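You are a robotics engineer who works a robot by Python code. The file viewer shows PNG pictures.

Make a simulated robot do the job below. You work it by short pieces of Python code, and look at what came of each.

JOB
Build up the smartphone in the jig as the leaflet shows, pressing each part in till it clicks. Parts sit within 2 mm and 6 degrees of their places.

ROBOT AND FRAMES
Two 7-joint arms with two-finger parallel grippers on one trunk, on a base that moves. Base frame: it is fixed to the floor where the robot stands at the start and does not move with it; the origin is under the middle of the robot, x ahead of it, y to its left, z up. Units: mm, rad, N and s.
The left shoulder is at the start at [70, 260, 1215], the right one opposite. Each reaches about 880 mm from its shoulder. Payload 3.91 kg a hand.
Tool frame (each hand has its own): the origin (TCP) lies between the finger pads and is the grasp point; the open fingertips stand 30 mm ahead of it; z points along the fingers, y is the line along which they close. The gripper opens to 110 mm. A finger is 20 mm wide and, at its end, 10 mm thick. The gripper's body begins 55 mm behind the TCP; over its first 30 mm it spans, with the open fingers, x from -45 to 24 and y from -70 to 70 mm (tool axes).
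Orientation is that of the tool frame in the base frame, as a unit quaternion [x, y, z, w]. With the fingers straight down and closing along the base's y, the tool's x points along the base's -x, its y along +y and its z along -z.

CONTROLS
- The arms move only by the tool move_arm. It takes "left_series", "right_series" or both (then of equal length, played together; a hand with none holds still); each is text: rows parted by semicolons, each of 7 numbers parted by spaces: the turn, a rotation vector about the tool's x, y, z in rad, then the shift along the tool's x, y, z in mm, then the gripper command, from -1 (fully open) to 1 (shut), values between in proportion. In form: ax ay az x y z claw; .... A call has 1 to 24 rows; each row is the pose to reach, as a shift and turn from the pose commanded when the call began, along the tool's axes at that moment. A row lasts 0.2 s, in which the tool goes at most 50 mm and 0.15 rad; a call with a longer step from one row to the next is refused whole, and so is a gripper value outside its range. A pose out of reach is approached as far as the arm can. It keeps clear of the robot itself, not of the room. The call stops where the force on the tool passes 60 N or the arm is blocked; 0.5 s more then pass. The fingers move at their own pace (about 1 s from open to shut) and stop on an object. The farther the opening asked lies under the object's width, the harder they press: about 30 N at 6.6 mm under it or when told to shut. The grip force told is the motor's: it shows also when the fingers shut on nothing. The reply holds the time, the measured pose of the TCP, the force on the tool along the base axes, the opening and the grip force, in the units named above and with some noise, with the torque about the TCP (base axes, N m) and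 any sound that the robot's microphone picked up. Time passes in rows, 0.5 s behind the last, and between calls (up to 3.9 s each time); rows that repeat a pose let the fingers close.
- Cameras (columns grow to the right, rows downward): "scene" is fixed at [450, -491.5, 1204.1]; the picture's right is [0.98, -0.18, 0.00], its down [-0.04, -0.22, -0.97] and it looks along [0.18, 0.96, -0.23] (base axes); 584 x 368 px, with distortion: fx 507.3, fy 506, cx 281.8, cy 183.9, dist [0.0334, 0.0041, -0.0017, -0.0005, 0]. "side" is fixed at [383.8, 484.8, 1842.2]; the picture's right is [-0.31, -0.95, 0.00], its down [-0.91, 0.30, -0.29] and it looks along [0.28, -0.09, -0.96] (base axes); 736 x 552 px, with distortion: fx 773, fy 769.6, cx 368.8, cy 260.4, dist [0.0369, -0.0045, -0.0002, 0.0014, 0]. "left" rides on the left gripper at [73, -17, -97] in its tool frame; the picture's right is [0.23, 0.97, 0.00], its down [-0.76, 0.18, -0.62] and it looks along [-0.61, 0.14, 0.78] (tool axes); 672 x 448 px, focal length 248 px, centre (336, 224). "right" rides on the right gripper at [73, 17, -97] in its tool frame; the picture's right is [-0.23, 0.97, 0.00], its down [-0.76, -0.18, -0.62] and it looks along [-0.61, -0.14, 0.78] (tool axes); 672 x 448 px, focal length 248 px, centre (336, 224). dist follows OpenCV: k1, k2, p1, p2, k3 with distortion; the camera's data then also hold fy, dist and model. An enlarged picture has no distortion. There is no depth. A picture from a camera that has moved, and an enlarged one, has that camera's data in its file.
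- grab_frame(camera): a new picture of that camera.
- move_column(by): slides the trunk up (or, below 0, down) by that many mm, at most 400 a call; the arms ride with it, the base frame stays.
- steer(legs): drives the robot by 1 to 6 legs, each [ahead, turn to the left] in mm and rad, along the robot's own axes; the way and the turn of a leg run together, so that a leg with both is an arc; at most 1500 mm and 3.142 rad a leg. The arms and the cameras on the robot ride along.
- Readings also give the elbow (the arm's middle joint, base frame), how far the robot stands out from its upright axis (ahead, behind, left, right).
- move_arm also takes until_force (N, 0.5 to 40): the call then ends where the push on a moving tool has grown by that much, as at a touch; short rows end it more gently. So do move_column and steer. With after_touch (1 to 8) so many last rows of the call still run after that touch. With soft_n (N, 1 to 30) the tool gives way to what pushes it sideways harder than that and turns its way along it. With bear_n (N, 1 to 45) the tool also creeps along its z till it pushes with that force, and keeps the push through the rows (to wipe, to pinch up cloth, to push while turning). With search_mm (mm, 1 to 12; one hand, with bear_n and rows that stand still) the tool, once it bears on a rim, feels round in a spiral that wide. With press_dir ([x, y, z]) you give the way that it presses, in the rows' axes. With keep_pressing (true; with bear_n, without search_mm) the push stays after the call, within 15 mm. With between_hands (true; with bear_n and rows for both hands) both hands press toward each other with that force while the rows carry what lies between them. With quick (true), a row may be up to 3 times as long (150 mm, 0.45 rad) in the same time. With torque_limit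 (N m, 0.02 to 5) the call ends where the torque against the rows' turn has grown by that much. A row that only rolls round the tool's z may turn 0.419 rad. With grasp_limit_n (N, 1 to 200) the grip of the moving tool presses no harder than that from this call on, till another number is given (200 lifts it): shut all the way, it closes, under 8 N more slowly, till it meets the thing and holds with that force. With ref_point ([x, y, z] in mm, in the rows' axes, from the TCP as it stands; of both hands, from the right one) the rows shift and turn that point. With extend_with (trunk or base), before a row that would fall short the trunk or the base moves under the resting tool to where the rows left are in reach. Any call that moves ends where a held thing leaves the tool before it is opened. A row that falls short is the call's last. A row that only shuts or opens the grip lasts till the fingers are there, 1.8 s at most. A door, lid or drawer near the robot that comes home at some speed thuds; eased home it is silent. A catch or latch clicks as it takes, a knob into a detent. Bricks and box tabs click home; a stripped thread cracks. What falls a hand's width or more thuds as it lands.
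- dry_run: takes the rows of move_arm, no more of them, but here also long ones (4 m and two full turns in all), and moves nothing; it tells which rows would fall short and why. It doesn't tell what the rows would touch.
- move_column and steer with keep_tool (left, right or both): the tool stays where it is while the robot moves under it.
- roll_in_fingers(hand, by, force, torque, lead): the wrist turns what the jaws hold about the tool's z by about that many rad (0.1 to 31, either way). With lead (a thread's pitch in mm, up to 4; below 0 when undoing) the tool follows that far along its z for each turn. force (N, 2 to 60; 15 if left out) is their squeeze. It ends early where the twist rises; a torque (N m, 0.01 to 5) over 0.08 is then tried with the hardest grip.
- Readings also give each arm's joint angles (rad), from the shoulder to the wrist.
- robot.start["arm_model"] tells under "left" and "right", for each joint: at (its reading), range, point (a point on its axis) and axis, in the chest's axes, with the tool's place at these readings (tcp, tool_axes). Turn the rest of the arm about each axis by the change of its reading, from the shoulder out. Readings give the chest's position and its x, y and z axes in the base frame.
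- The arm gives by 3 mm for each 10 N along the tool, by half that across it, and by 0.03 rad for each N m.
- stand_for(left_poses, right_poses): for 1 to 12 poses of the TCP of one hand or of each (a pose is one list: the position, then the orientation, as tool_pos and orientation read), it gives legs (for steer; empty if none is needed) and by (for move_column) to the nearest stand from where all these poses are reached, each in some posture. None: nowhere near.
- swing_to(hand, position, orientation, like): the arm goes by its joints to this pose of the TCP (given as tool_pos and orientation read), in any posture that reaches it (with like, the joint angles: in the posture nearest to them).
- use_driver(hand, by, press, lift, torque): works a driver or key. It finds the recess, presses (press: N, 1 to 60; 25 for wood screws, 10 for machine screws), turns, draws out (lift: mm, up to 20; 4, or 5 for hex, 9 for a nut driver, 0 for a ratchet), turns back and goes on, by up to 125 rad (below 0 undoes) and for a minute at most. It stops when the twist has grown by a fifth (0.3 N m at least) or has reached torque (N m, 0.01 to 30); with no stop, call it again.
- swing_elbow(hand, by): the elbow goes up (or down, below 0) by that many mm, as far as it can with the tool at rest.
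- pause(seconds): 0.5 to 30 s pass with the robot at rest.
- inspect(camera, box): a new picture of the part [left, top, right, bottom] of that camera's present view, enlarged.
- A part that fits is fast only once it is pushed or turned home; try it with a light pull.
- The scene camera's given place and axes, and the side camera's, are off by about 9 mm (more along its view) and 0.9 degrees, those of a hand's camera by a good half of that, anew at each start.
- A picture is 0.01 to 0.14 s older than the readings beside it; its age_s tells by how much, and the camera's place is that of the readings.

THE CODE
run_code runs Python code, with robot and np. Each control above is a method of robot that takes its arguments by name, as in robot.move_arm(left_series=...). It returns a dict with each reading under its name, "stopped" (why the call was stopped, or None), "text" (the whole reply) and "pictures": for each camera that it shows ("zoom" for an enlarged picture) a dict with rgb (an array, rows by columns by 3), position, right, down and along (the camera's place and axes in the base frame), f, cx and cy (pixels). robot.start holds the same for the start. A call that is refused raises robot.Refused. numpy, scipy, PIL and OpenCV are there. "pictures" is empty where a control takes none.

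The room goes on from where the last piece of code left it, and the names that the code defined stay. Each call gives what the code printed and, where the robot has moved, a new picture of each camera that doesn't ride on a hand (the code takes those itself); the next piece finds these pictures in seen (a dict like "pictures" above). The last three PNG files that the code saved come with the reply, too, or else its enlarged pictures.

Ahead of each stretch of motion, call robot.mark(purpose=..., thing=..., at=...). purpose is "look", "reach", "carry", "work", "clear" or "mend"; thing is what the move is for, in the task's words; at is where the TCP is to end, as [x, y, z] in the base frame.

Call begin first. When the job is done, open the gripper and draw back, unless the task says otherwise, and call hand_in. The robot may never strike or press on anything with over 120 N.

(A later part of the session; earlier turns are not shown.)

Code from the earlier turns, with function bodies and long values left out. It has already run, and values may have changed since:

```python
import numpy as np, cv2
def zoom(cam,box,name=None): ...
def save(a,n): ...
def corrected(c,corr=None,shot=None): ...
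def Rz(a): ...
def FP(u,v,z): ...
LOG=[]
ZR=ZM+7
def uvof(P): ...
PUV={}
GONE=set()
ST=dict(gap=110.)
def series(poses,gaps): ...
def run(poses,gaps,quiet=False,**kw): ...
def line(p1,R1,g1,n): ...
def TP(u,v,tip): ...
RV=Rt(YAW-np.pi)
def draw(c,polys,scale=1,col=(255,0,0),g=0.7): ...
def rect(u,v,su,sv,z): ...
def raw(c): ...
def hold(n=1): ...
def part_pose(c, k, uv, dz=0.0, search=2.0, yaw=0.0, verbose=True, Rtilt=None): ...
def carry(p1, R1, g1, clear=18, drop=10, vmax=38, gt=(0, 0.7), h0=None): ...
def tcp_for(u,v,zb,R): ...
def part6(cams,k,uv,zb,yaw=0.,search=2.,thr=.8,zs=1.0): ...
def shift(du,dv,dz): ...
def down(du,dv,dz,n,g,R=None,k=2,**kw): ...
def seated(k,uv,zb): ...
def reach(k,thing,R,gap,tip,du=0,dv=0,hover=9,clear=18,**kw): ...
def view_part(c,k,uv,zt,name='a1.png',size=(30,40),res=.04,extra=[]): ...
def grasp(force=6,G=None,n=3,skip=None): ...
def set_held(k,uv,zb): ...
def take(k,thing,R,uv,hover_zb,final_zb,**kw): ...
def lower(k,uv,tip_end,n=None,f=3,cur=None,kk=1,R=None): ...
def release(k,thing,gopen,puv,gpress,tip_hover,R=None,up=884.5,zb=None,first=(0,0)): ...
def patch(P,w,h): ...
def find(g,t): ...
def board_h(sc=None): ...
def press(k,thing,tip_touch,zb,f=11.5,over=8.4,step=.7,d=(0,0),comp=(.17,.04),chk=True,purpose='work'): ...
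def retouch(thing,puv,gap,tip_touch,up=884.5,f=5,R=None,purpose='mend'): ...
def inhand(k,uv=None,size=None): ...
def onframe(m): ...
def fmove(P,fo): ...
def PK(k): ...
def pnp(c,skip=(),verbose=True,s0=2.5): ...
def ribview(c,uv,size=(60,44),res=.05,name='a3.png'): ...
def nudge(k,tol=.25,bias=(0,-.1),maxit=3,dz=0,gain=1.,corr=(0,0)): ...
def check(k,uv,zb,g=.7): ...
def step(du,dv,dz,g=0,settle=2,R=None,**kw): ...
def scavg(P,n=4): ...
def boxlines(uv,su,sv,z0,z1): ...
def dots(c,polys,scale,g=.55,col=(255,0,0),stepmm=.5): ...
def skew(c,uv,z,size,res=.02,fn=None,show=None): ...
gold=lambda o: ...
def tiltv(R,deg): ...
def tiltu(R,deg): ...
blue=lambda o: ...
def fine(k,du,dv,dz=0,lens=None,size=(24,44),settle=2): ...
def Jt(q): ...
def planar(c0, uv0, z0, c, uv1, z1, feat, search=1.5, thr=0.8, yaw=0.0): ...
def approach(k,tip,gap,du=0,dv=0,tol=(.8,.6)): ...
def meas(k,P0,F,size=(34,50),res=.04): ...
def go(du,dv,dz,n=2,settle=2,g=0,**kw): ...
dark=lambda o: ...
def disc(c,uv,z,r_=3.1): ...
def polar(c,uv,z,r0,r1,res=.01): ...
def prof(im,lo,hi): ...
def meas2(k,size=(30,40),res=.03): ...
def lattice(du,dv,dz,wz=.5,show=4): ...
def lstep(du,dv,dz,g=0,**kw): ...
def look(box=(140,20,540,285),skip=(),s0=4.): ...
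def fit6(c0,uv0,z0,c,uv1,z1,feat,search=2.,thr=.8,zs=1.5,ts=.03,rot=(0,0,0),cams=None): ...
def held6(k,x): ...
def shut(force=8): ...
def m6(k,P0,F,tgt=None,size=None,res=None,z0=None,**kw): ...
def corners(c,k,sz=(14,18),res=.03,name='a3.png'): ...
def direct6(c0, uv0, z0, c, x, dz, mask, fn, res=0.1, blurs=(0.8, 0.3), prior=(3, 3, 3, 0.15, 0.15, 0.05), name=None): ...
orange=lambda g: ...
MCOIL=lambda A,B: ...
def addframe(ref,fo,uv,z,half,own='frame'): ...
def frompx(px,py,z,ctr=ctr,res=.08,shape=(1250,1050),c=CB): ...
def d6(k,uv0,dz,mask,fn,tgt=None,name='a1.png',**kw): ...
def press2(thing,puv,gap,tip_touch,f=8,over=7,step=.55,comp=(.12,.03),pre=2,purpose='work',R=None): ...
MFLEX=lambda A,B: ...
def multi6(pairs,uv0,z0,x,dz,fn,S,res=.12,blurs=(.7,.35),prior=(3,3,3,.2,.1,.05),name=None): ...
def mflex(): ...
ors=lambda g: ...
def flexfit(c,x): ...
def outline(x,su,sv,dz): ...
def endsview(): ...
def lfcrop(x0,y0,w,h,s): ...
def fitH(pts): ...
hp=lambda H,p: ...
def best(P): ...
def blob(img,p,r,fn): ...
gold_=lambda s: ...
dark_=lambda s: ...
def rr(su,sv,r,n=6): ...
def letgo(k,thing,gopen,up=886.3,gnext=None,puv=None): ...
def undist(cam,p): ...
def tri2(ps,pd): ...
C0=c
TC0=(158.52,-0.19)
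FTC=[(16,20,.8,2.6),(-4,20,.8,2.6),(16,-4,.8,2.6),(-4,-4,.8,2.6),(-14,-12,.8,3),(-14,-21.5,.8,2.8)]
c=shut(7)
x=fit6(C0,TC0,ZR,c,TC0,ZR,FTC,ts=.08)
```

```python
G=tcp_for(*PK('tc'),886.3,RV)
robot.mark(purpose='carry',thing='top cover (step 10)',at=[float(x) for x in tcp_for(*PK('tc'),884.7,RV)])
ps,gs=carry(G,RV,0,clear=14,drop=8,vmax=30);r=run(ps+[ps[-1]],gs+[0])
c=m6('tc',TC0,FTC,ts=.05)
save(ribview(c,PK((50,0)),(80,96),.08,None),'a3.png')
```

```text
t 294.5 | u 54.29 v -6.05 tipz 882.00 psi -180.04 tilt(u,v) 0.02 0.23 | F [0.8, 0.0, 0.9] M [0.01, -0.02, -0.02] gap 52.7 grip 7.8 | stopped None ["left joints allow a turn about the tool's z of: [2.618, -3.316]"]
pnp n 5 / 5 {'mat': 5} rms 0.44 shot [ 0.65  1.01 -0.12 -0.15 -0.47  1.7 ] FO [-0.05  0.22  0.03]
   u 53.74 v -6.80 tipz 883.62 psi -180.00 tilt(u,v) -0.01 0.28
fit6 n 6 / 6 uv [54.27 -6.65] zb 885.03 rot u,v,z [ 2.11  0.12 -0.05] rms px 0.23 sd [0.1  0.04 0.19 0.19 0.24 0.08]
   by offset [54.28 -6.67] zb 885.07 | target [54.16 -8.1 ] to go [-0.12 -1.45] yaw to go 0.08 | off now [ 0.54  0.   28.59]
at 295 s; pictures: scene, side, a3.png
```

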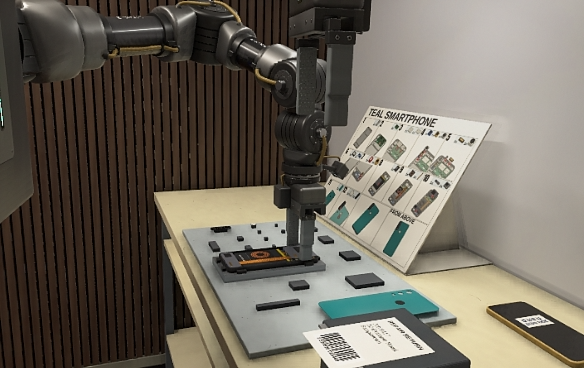

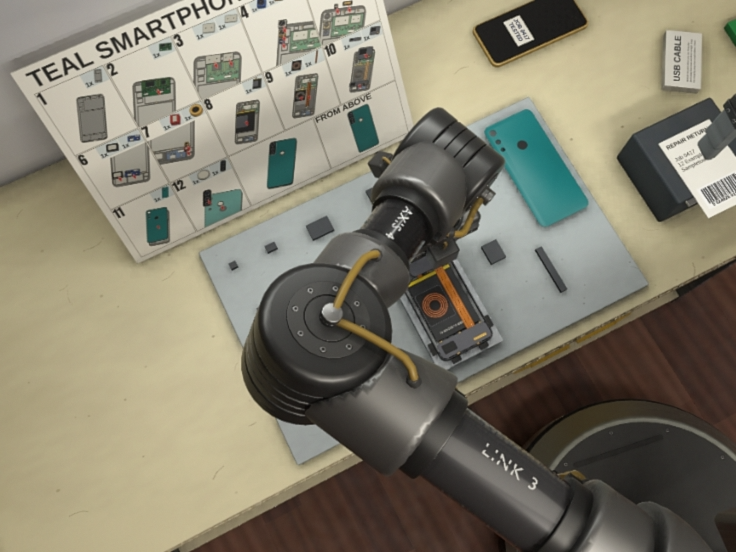

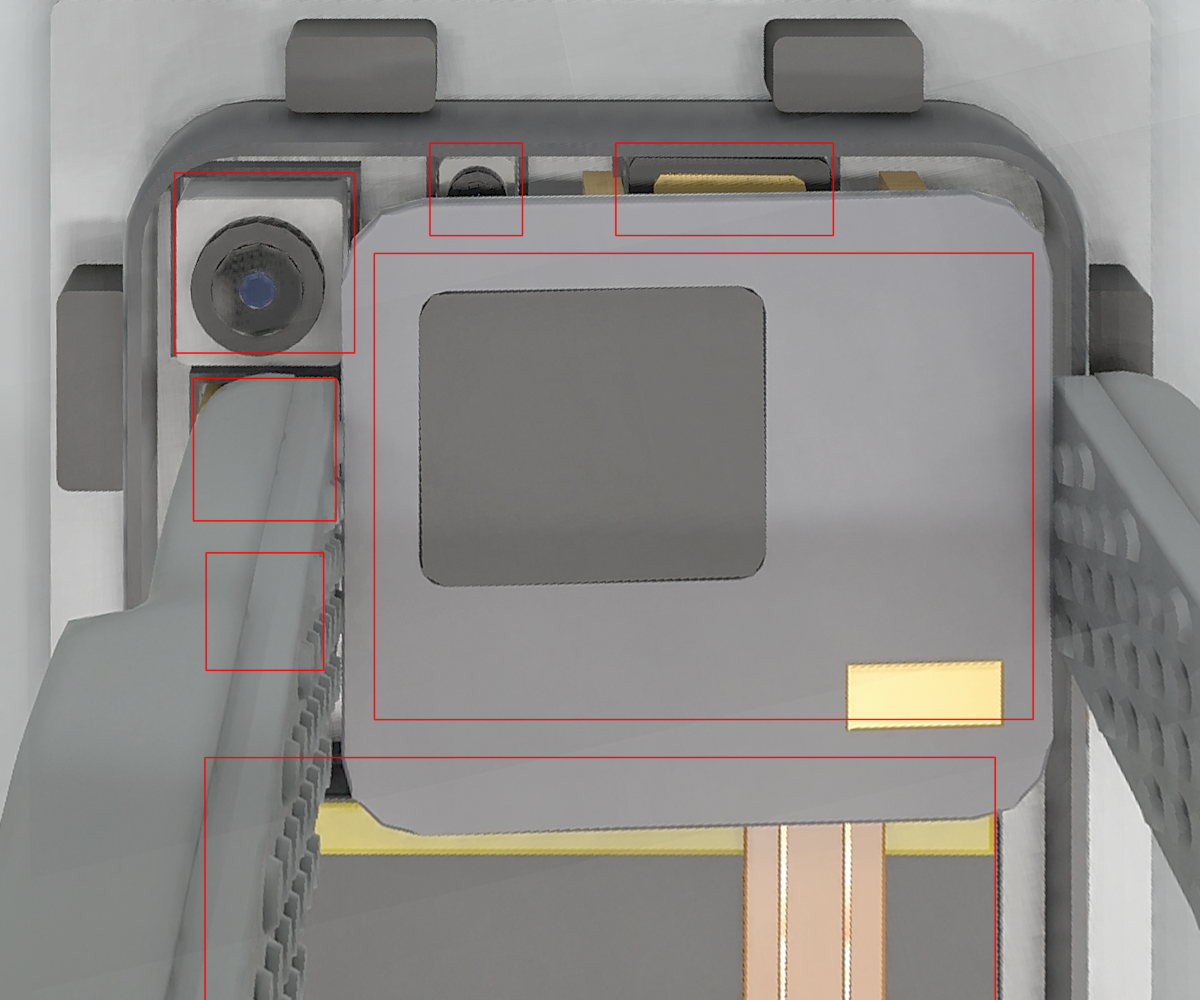

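```python
go(-.05,-1.2,-.1,n=1);c=m6('tc',TC0,FTC,ts=.05)
save(ribview(c,PK((50,0)),(80,96),.11,None),'a3.png')
```

```text
t 295.2 | u 55.85 v -7.71 tipz 881.50 psi -180.04 tilt(u,v) 0.02 0.23 | F [-0.3, 0.6, -0.6] M [0.01, -0.01, 0.02] gap 52.7 grip 8.0 | stopped None ["left joints allow a turn about the tool's z of: [2.618, -3.316]"]
   mean F [0.09, 0.17, -0.16]
pnp n 5 / 5 {'mat': 5} rms 0.38 shot [-0.31  0.27 -0.55  0.09 -0.06  0.97] FO [-0.05  0.22  0.03]
   u 54.40 v -9.09 tipz 883.07 psi -180.00 tilt(u,v) 0.06 0.42
fit6 n 6 / 6 uv [54.99 -8.88] zb 884.53 rot u,v,z [ 2.16 -0.15 -0.07] rms px 0.24 sd [0.1  0.04 0.19 0.19 0.24 0.08]
   by offset [54.97 -8.9 ] zb 884.52 | target [54.16 -8.1 ] to go [-0.83  0.78] yaw to go 0.10 | off now [ 0.56  0.   28.54]
at 295 s; pictures: scene, side, a3.png
```

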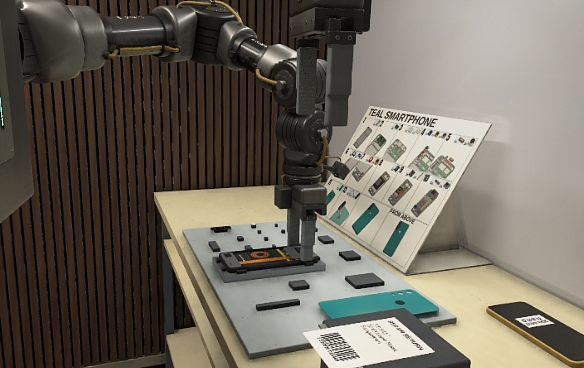

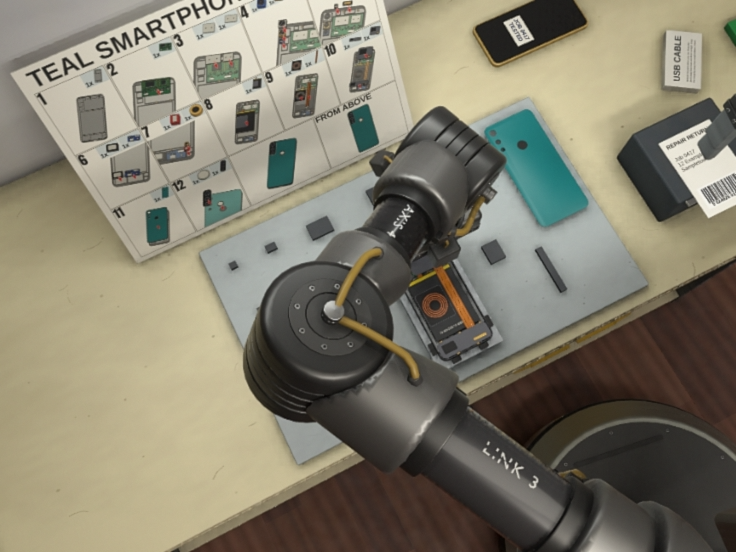

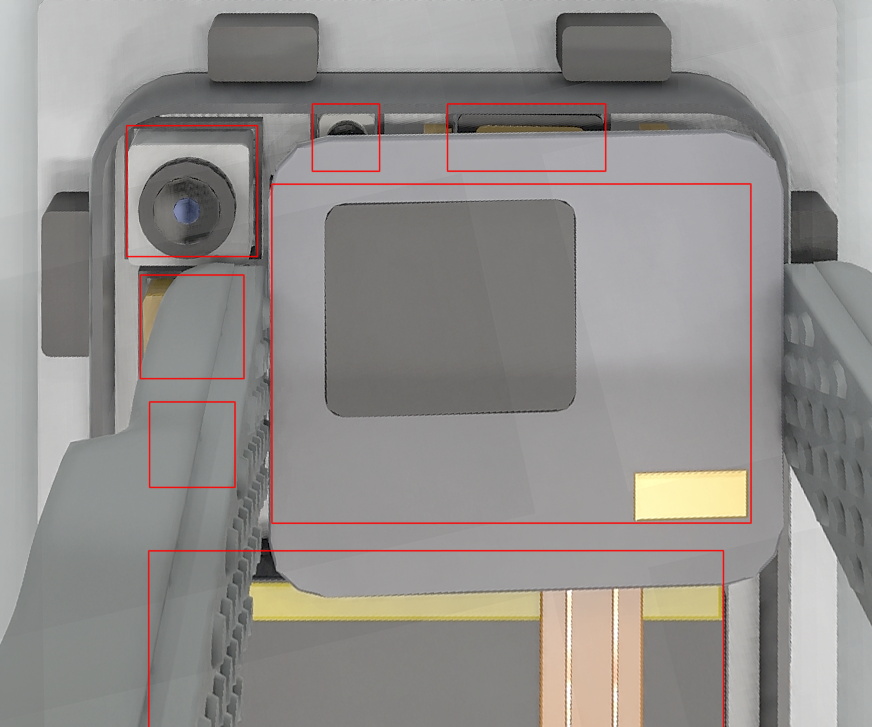

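```python
go(-.4,.35,.15,n=1);c=m6('tc',TC0,FTC,ts=.05)
save(ribview(c,PK((50,0)),(80,96),.11,None),'a3.png')
```

```text
t 295.9 | u 55.75 v -7.70 tipz 881.50 psi -180.04 tilt(u,v) 0.02 0.23 | F [-0.7, 0.5, -0.8] M [-0.02, -0.02, -0.02] gap 52.7 grip 8.8 | stopped None ["left joints allow a turn about the tool's z of: [2.618, -3.316]"]
   mean F [-0.23, -0.02, -0.39]
pnp n 5 / 5 {'mat': 5} rms 0.29 shot [-0.2   0.24 -0.79  0.04 -0.1   0.92] FO [-0.05  0.22  0.03]
   u 54.25 v -8.98 tipz 883.02 psi -180.02 tilt(u,v) 0.06 0.41
fit6 n 6 / 6 uv [54.82 -8.78] zb 884.42 rot u,v,z [ 2.23  0.04 -0.07] rms px 0.26 sd [0.1  0.04 0.19 0.19 0.24 0.08]
   by offset [54.83 -8.8 ] zb 884.47 | target [54.16 -8.1 ] to go [-0.66  0.68] yaw to go 0.09 | off now [ 0.54  0.01 28.6 ]
at 296 s; pictures: scene, side, a3.png
```

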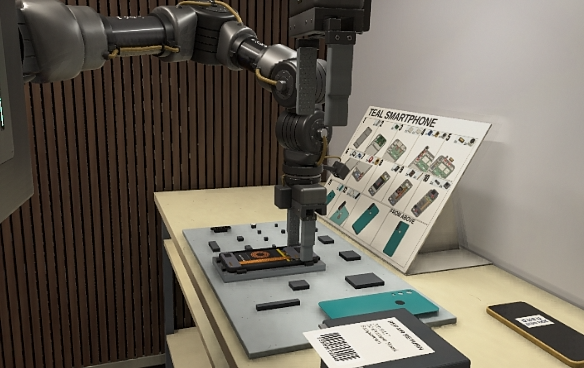

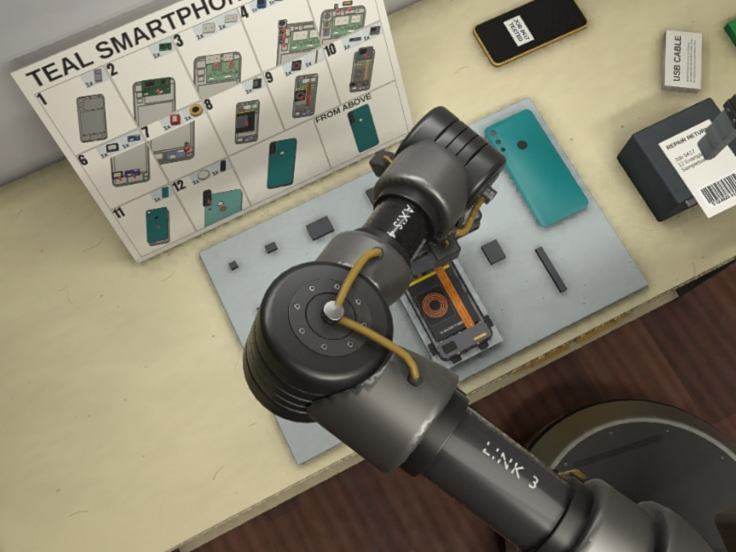

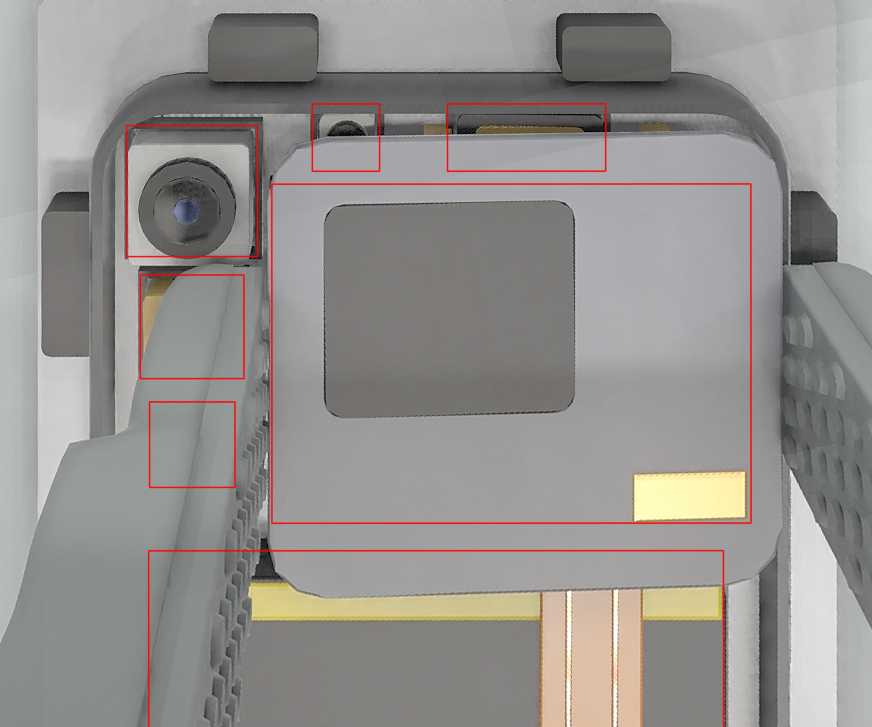

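```python
go(-.35,.35,.15,n=1);c=m6('tc',TC0,FTC,ts=.05)
save(ribview(c,PK((50,0)),(80,96),.11,None),'a3.png')
```

```text
t 296.6 | u 53.52 v -7.04 tipz 882.60 psi -180.04 tilt(u,v) 0.02 0.23 | F [0.0, -0.7, 0.6] M [0.02, -0.02, 0.0] gap 52.7 grip 7.8 | stopped None ["left joints allow a turn about the tool's z of: [2.618, -3.316]"]
   mean F [-0.01, 0.38, -0.02]
pnp n 5 / 5 {'mat': 5} rms 0.54 shot [ 0.23  0.78 -0.29 -0.87 -0.08  0.51] FO [-0.05  0.22  0.03]
   u 53.51 v -8.39 tipz 883.97 psi -180.01 tilt(u,v) 0.03 0.33
fit6 n 6 / 6 uv [54.08 -8.23] zb 885.44 rot u,v,z [ 2.09 -0.13 -0.09] rms px 0.24 sd [0.1  0.04 0.19 0.19 0.24 0.08]
   by offset [54.07 -8.24] zb 885.42 | target [54.16 -8.1 ] to go [0.07 0.12] yaw to go 0.11 | off now [ 0.56  0.   28.54]
at 297 s; pictures: scene, side, a3.png
```

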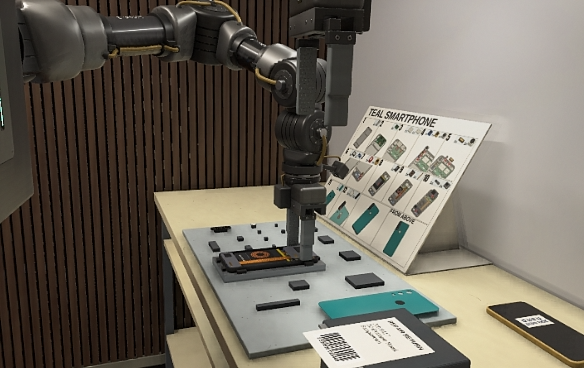

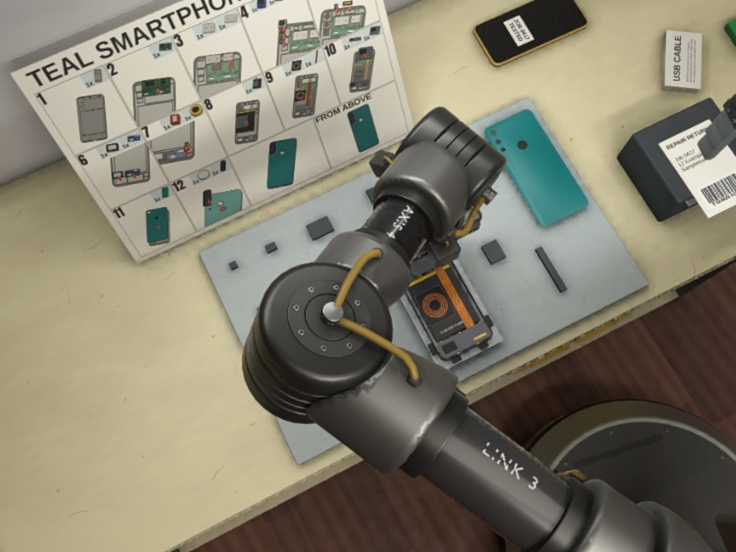

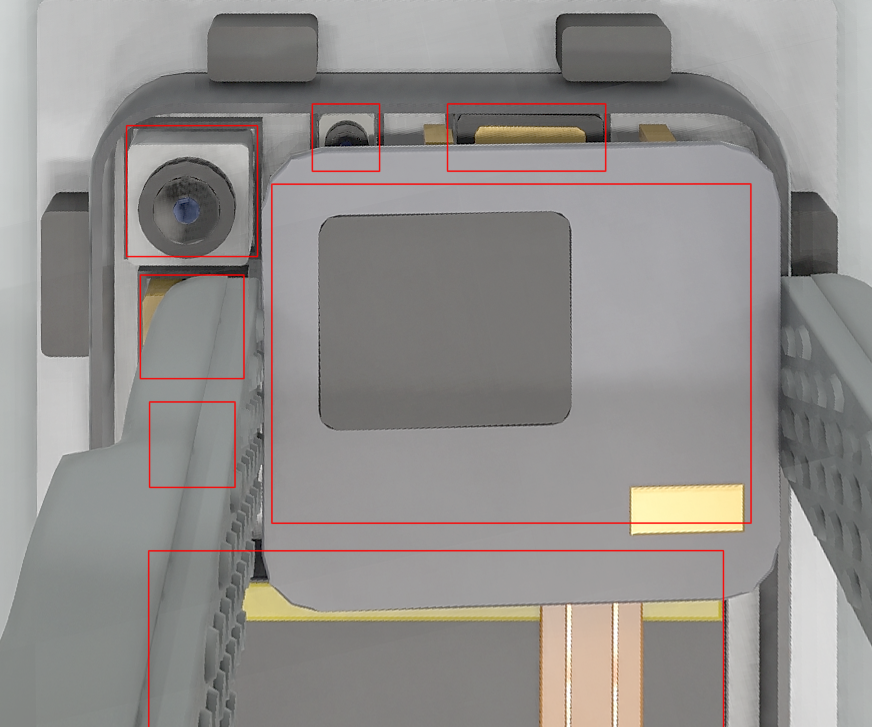

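```python
c=letgo('tc','top cover (step 10)',59,up=886.5)
x=fit6(C0,TC0,ZR,c,PK('tc'),882,FTC,ts=.05);print(PK('tc'))
save(view_part(c,'tc',PK('tc'),x[2]+.8,None,(70,96),.09),'a1.png')
```

```text
t 297.8 | u 54.36 v -6.26 tipz 885.00 psi -179.93 tilt(u,v) -0.25 -0.21 | F [0.2, 0.2, 0.6] M [0.02, -0.02, 0.01] gap 58.9 grip 0.0 | stopped None ["left joints allow a turn about the tool's z of: [2.618, -3.316]"]
pnp n 6 / 6 {'mat': 6} rms 0.68 shot [-1.29 -0.29 -0.28 -0.17 -0.98  0.99] FO [-0.05  0.22  0.03]
   u 54.34 v -7.94 tipz 886.37 psi -180.01 tilt(u,v) -0.19 -0.13
fit6 n 6 / 6 uv [54.36 -8.15] zb 881.87 rot u,v,z [ 0.01 -0.07 -0.08] rms px 0.15 sd [0.1  0.04 0.19 0.2  0.25 0.08]
[54.16 -8.1 ]
at 298 s; pictures: scene, side, a1.png
```

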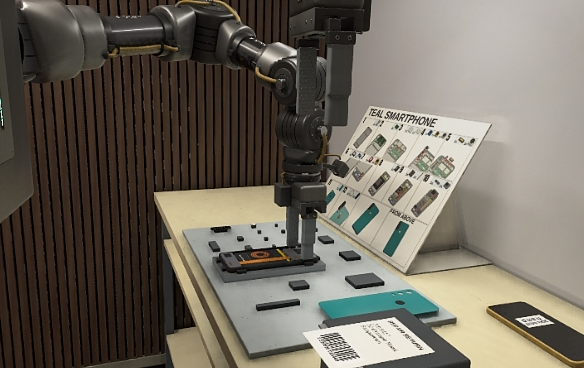

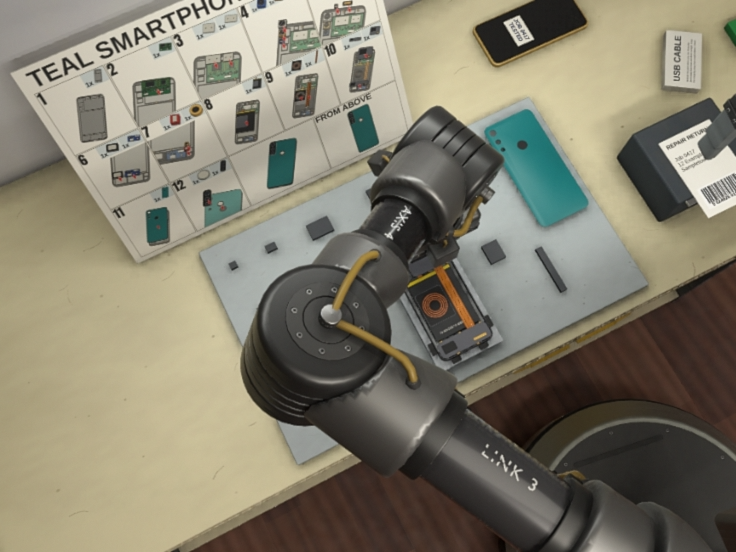

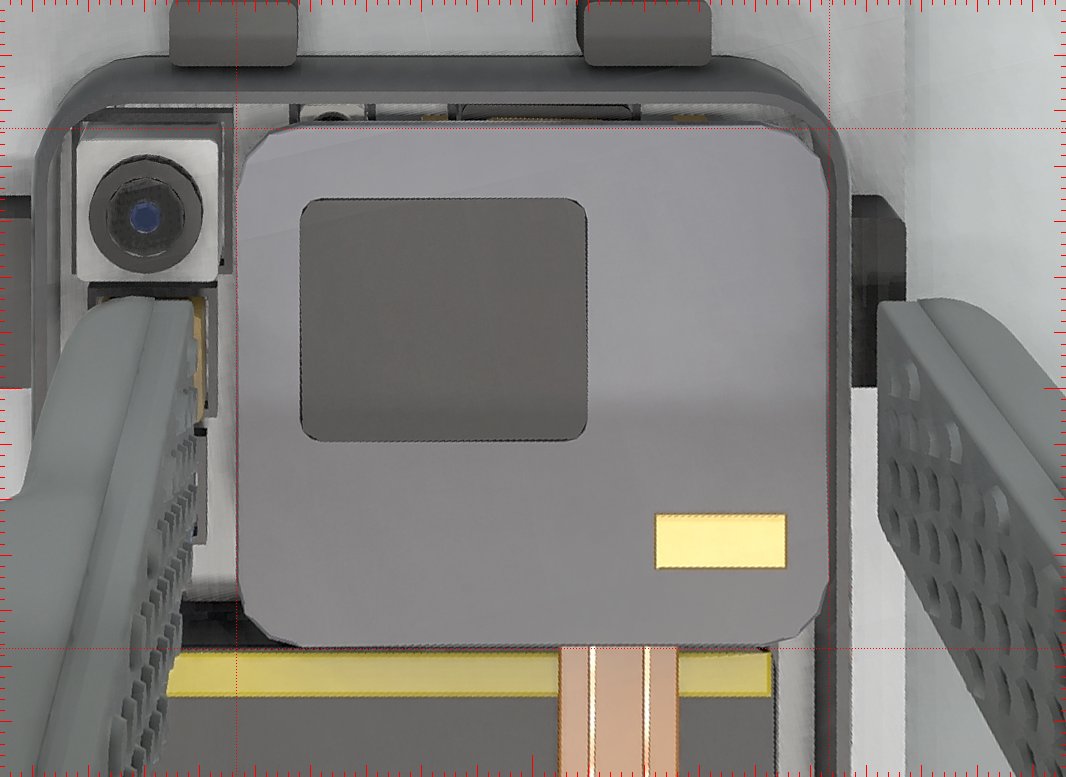

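```python
c=press2('top cover (step 10)',(54.3,-8.15),16,884.05,f=9,over=8.5)
save(view_part(c,'tc',PK('tc'),881.35,None,(70,96),.09),'a1.png')
```

```text
t 299.2 | u 54.69 v -6.72 tipz 885.30 psi -179.93 tilt(u,v) -0.25 -0.21 | F [0.6, 0.4, -0.6] M [0.02, 0.0, -0.01] gap 16.4 grip 0.0 | stopped None ["left joints allow a turn about the tool's z of: [2.618, -3.316]"]
t 302.4 | u 55.58 v -6.86 tipz 882.10 psi -179.93 tilt(u,v) -0.25 -0.21 | F [0.6, -1.0, 0.6] M [0.04, 0.03, -0.01] gap 16.4 grip 0.8 | stopped stopped in row 13 (left hand): the force on the tool changed by as much as was asked; the commanded pose now lies on the row's line, as far along as the tool got ["left joints allow a turn about the tool's z of: [2.618, -3.316]", 'heard: snap', "stopped in row 13 (left hand): the force on the tool changed by as much as was asked; the commanded pose now lies on the row's line, as far along as the tool got"]
HEARD ['heard: snap'] 17 rows
pnp n 6 / 6 {'mat': 6} rms 0.62 shot [ 0.23  0.75  0.98 -0.47 -0.93  1.54] FO [-0.05  0.22  0.03]
   u 55.33 v -7.76 tipz 882.79 psi -180.01 tilt(u,v) -0.16 -0.14
at 302 s; pictures: scene, side, a1.png
```

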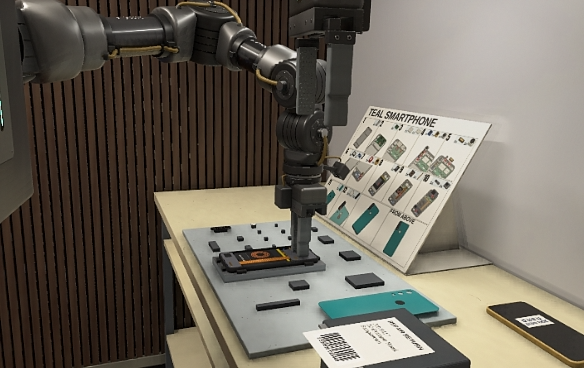

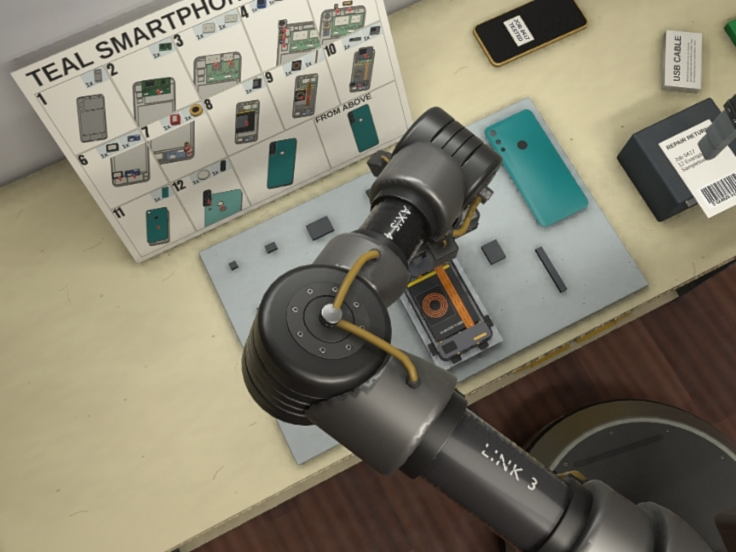

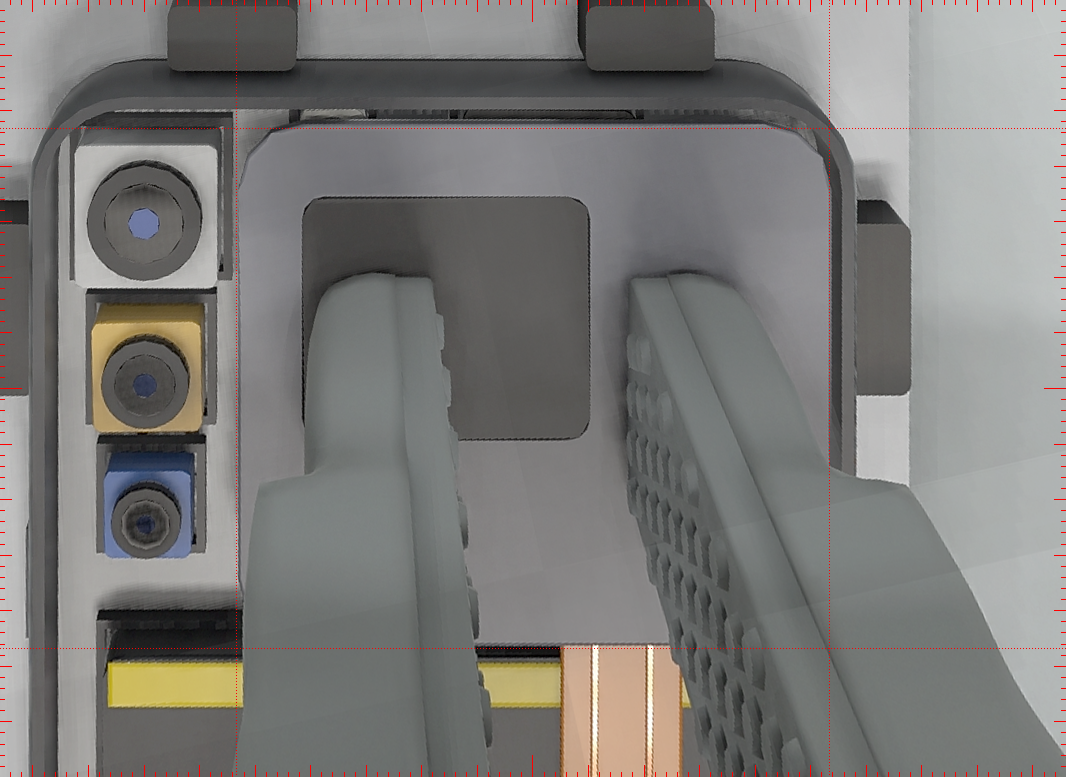

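```python
for l in LOG:
    h=[x for x in l['text'].split('\n') if 'heard' in x]
    if h: print(l['time_s'],uvof(np.array(l['left_tool_pos'])).round(0),h)
sid=corrected(dict(zoom('side',[440,60,736,282]),cam='side'))
polys=[rect(*PUV['back'],163,74.8,ZR+.8),rect(*PUV['back'],20,106,ZR),rect(PUV['back'][0]+10,PUV['back'][1],70,140,ZR+85)]
save(draw(sid,polys,1.5),'a1.png')
scz=corrected(dict(zoom('scene',[280,220,515,368]),cam='scene'));save(draw(scz,polys,2),'a2.png')
print(robot.dry_run(left_series=series(*carry(TP(*PUV['back'],875),RV,85,clear=16,gt=(.12,.7))))['text'])
```

```text
22.2 [51. -9.] ['heard: snap']
36.9 [ 59. -23.] ['heard: snap, pop']
40.5 [ 60. -13.] ['heard: snap']
42.0 [ 61. -13.] ['heard: pop']
52.5 [ 61. -22.] ['heard: snap, pop']
56.3 [49. -2.] ['heard: snap']
69.4 [58.  0.] ['heard: snap, pop']
72.4 [29. -7.] ['heard: snap']
98.2 [41. 25.] ['heard: snap']
111.4 [53. 24.] ['heard: snap']
122.1 [69. 23.] ['heard: snap']
140.6 [68. -0.] ['heard: snap']
158.8 [68.  1.] ['heard: snap']
171.8 [-64.   2.] ['heard: snap']
184.3 [-69.  34.] ['heard: snap']
198.4 [-70. -23.] ['heard: snap']
218.6 [-71. -25.] ['heard: snap']
246.2 [-15.   1.] ['heard: snap']
258.4 [-14.  11.] ['heard: snap']
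272.9 [-14. -17.] ['heard: snap']
287.3 [-69.   2.] ['heard: snap']
302.4 [56. -7.] ['heard: snap']
every row is in reach
at 302 s; pictures: scene, side, a1.png, a2.png
```

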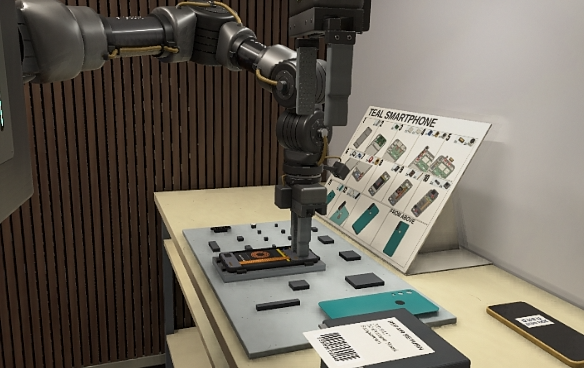

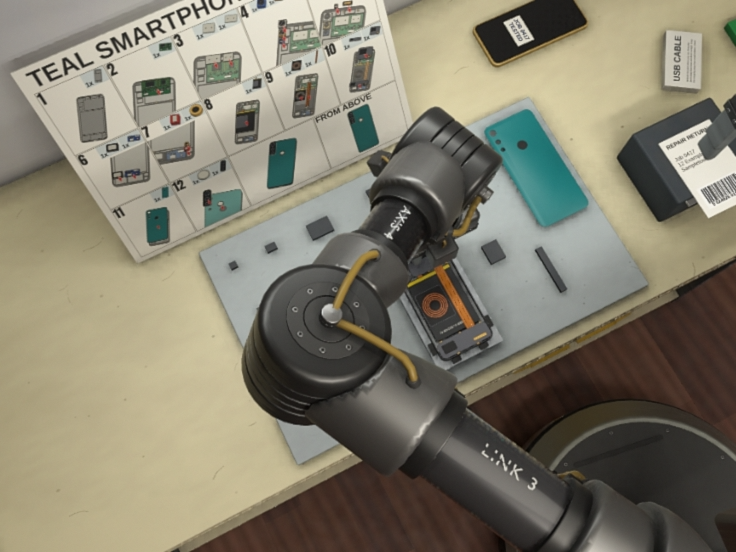

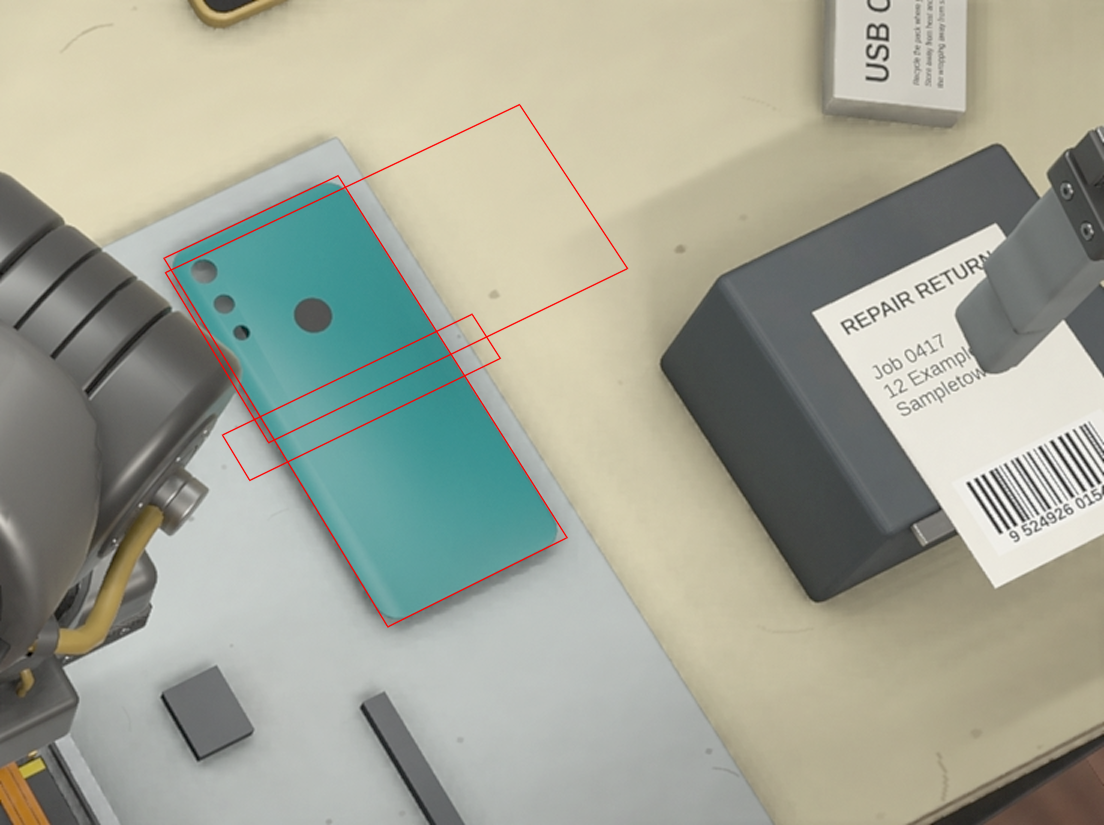

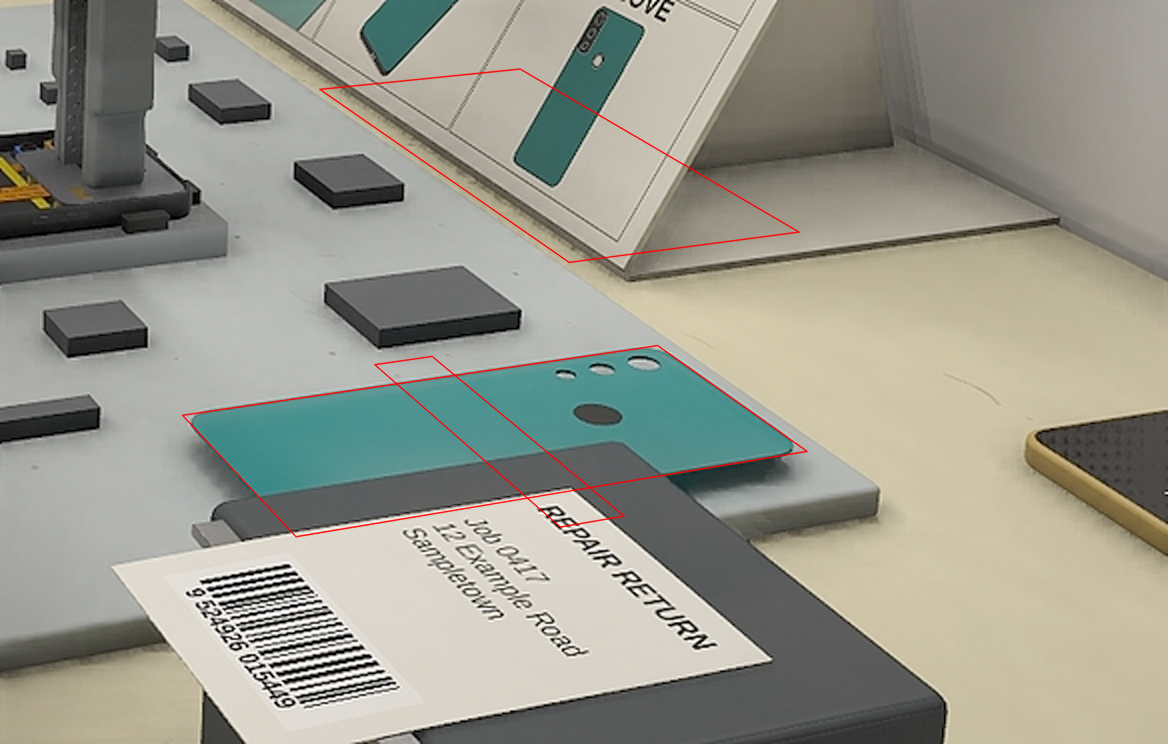

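```python
CT=ST['c']
G=TP(*PUV['back'],866.6);ST['G']=G;ST['k']='back'
robot.mark(purpose='reach',thing='back cover (step 11)',at=[float(x) for x in G])
ps,gs=carry(G+[0,0,8.5],RV,85,clear=16,gt=(.12,.7));r=run(ps+[ps[-1]],gs+[85],grasp_limit_n=200)
BOXL=(120,0,560,300)
c=look(BOXL);C0=c
save(view_part(c,'back',PUV['back'],ZR+.8,None,(180,110),.13),'a1.png')
```

```text
t 305.4 | u 99.23 v -204.15 tipz 872.70 psi -180.38 tilt(u,v) 0.22 -0.13 | F [-0.6, 0.2, -0.2] M [-0.01, 0.02, 0.02] gap 85.4 grip 0.0 | stopped None ["left joints allow a turn about the tool's z of: [2.967, -3.316]"]
pnp n 1 / 1 {'mat': 1} rms 0.07 shot [ 0.42 -0.04 -0.2  -0.49  1.41  1.69] FO [-0.05  0.22  0.03]
   u 98.48 v -203.53 tipz 874.73 psi -180.33 tilt(u,v) 0.23 -0.09
at 305 s; pictures: scene, side, a1.png
```

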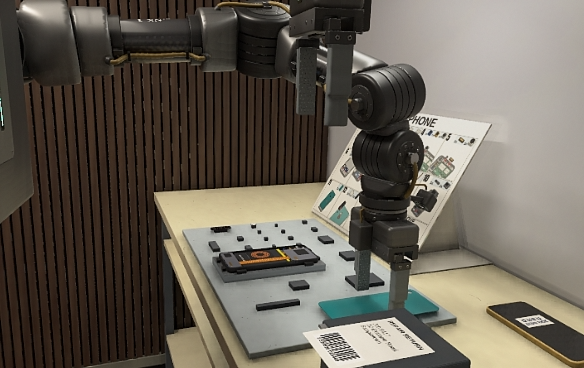

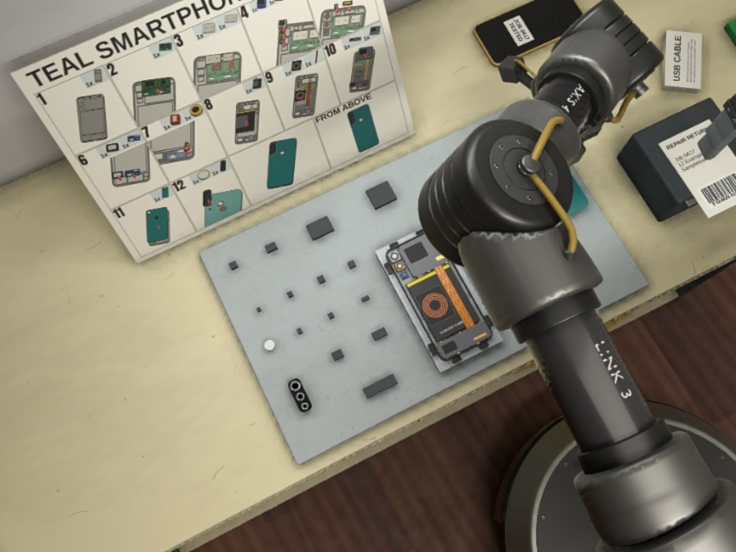

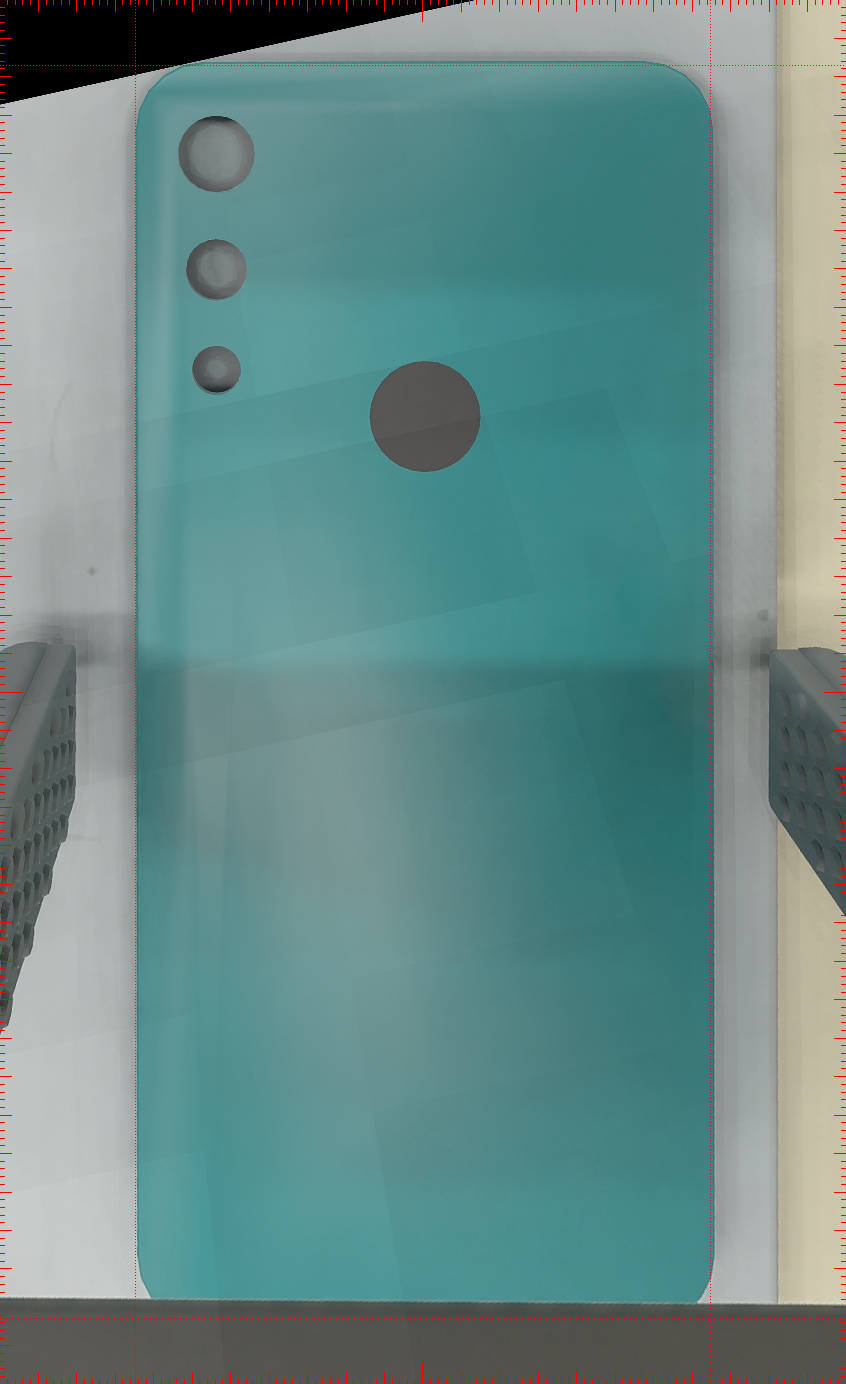

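```python
BACK0=(99.13+.3,-204.32-.33)
teal=lambda g:np.clip((((g[...,1]+g[...,2])/2-g[...,0])/(g.sum(2)+60)-.018)/.025,0,1)
def rrd(A,B,su,sv,r): 
    a=np.abs(A)-su/2+r;b=np.abs(B)-sv/2+r;return np.hypot(np.maximum(a,0),np.maximum(b,0))+np.minimum(np.maximum(a,b),0)-r
def MBACK(A,B):
    m=(np.abs(rrd(A,B,163,75,9))<1.6)&(A>-72)&((A>14)|(A<-45)|((B<0)&(A<-30)))&~((A>70)&(B>15))
    for a,b,r in((69.6,27.1,4.95),(54.6,27.1,3.95),(41.6,27.1,3.15),(35.5,0,7.2)): m|=np.abs(np.hypot(A-a,B-b)-r)<1.5
    return m
def backfit(c,x,**kw): return multi6([(C0,c,MBACK)],BACK0,ZR,x,.8,teal,(170,82),res=.2,blurs=(.9,.4),prior=(3,3,3,.1,.1,.05),**kw)
d=np.array(BACK0)-uvof(ST['p']);G=shift(d[0]*.7,d[1]*.6,866.9-(ST['p'][2]-30));R2=Rz(np.radians(.25))@ST['R']
ps,gs=line(G,R2,80.5,3);r=run(ps+[ps[-1]],gs+[80.5]);c=look(BOXL)
x=backfit(c,np.r_[FP(*BACK0,ZR),0,0,0],name='a1.png');print('off',ST['R'].T@(x[:3]-ST['p']))
```

```text
t 306.4 | u 97.91 v -204.14 tipz 864.90 psi -179.81 tilt(u,v) 0.11 -0.01 | F [-0.3, -0.4, -0.1] M [-0.02, -0.04, 0.01] gap 79.9 grip 0.0 | stopped None ["left joints allow a turn about the tool's z of: [2.967, -3.316]"]
pnp n 1 / 1 {'mat': 1} rms 0.02 shot [-0.03  0.13  0.03 -1.12 -0.33  1.78] FO [-0.05  0.22  0.03]
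   u 98.27 v -204.28 tipz 867.41 psi -179.93 tilt(u,v) 0.14 -0.05
multi6 uv [  99.15 -204.56] zb 866.95 rot u,v,z [-0.02  0.03 -0.1 ] resid [np.float64(0.07)]
off [ 0.81  0.25 30.47]
at 306 s; pictures: scene, side, a1.png
```

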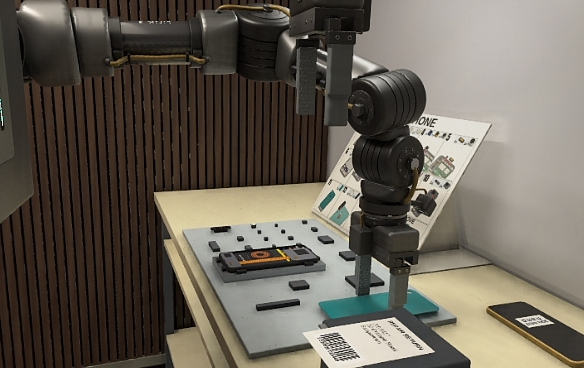

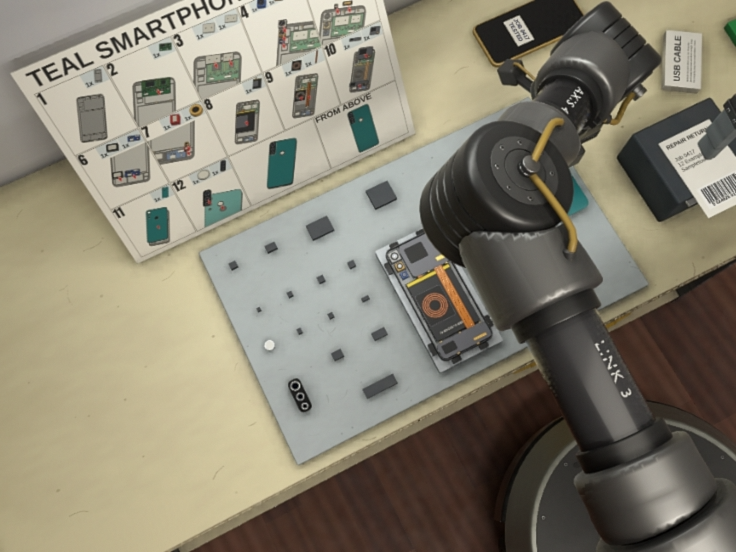

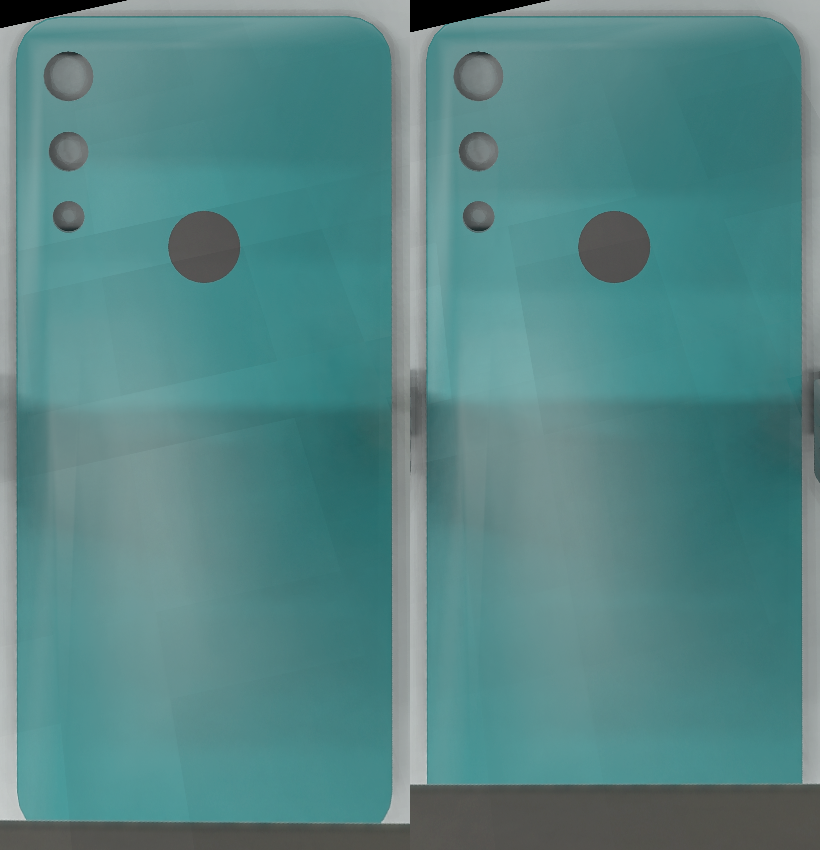

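```python
_MB=MBACK
def MBACK(A,B): return _MB(A,B)&(A>-64)
R=ST['R'];P=shift(.3,0,-1.0)
r=run([(P,R),(P,R),(P,R)],[79,78,0],grasp_limit_n=10);GONE.add('back')
c=look(BOXL);x=backfit(c,np.r_[FP(*BACK0,ZR),0,0,0],name='a1.png');held6('back',x)
```

```text
t 307.8 | u 99.19 v -204.34 tipz 865.30 psi -179.81 tilt(u,v) 0.11 -0.01 | F [0.3, -0.3, 0.7] M [-0.03, 0.02, -0.04] gap 74.6 grip 9.0 | stopped None ["left joints allow a turn about the tool's z of: [2.967, -3.316]"]
Traceback (most recent call last):
  File "code75", line 23, in pnp
    sol=least_squares(f,x,args=(sc,),x_scale=[.001]*3+[1]*5+[.01]);x=sol.x
  File "code75", line 20, in f
    e=err(x);n=np.linalg.norm(e,axis=1,keepdims=True)+1e-9
  File "code75", line 18, in err
    def err(x): return proj(corrected(c,None,x[:6]),np.where(fr[:,None],fmove(P3,x[6:]),P3))-UV
                                                                        ~~~~~^^^^^^^^^^
  File "code75", line 5, in fmove
    P=np.atleast_2d(P);c0=FP(0,0,0);return (P-c0)@Rz(fo[2]).T+c0+fo[0]*U+fo[1]*W_
                                            ~^~~
ValueError: operands could not be broadcast together with shapes (1,0) (3,)
at 308 s; pictures: scene, side, 3959_zoom.png, 3960_zoom.png, 3961_zoom.png
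```

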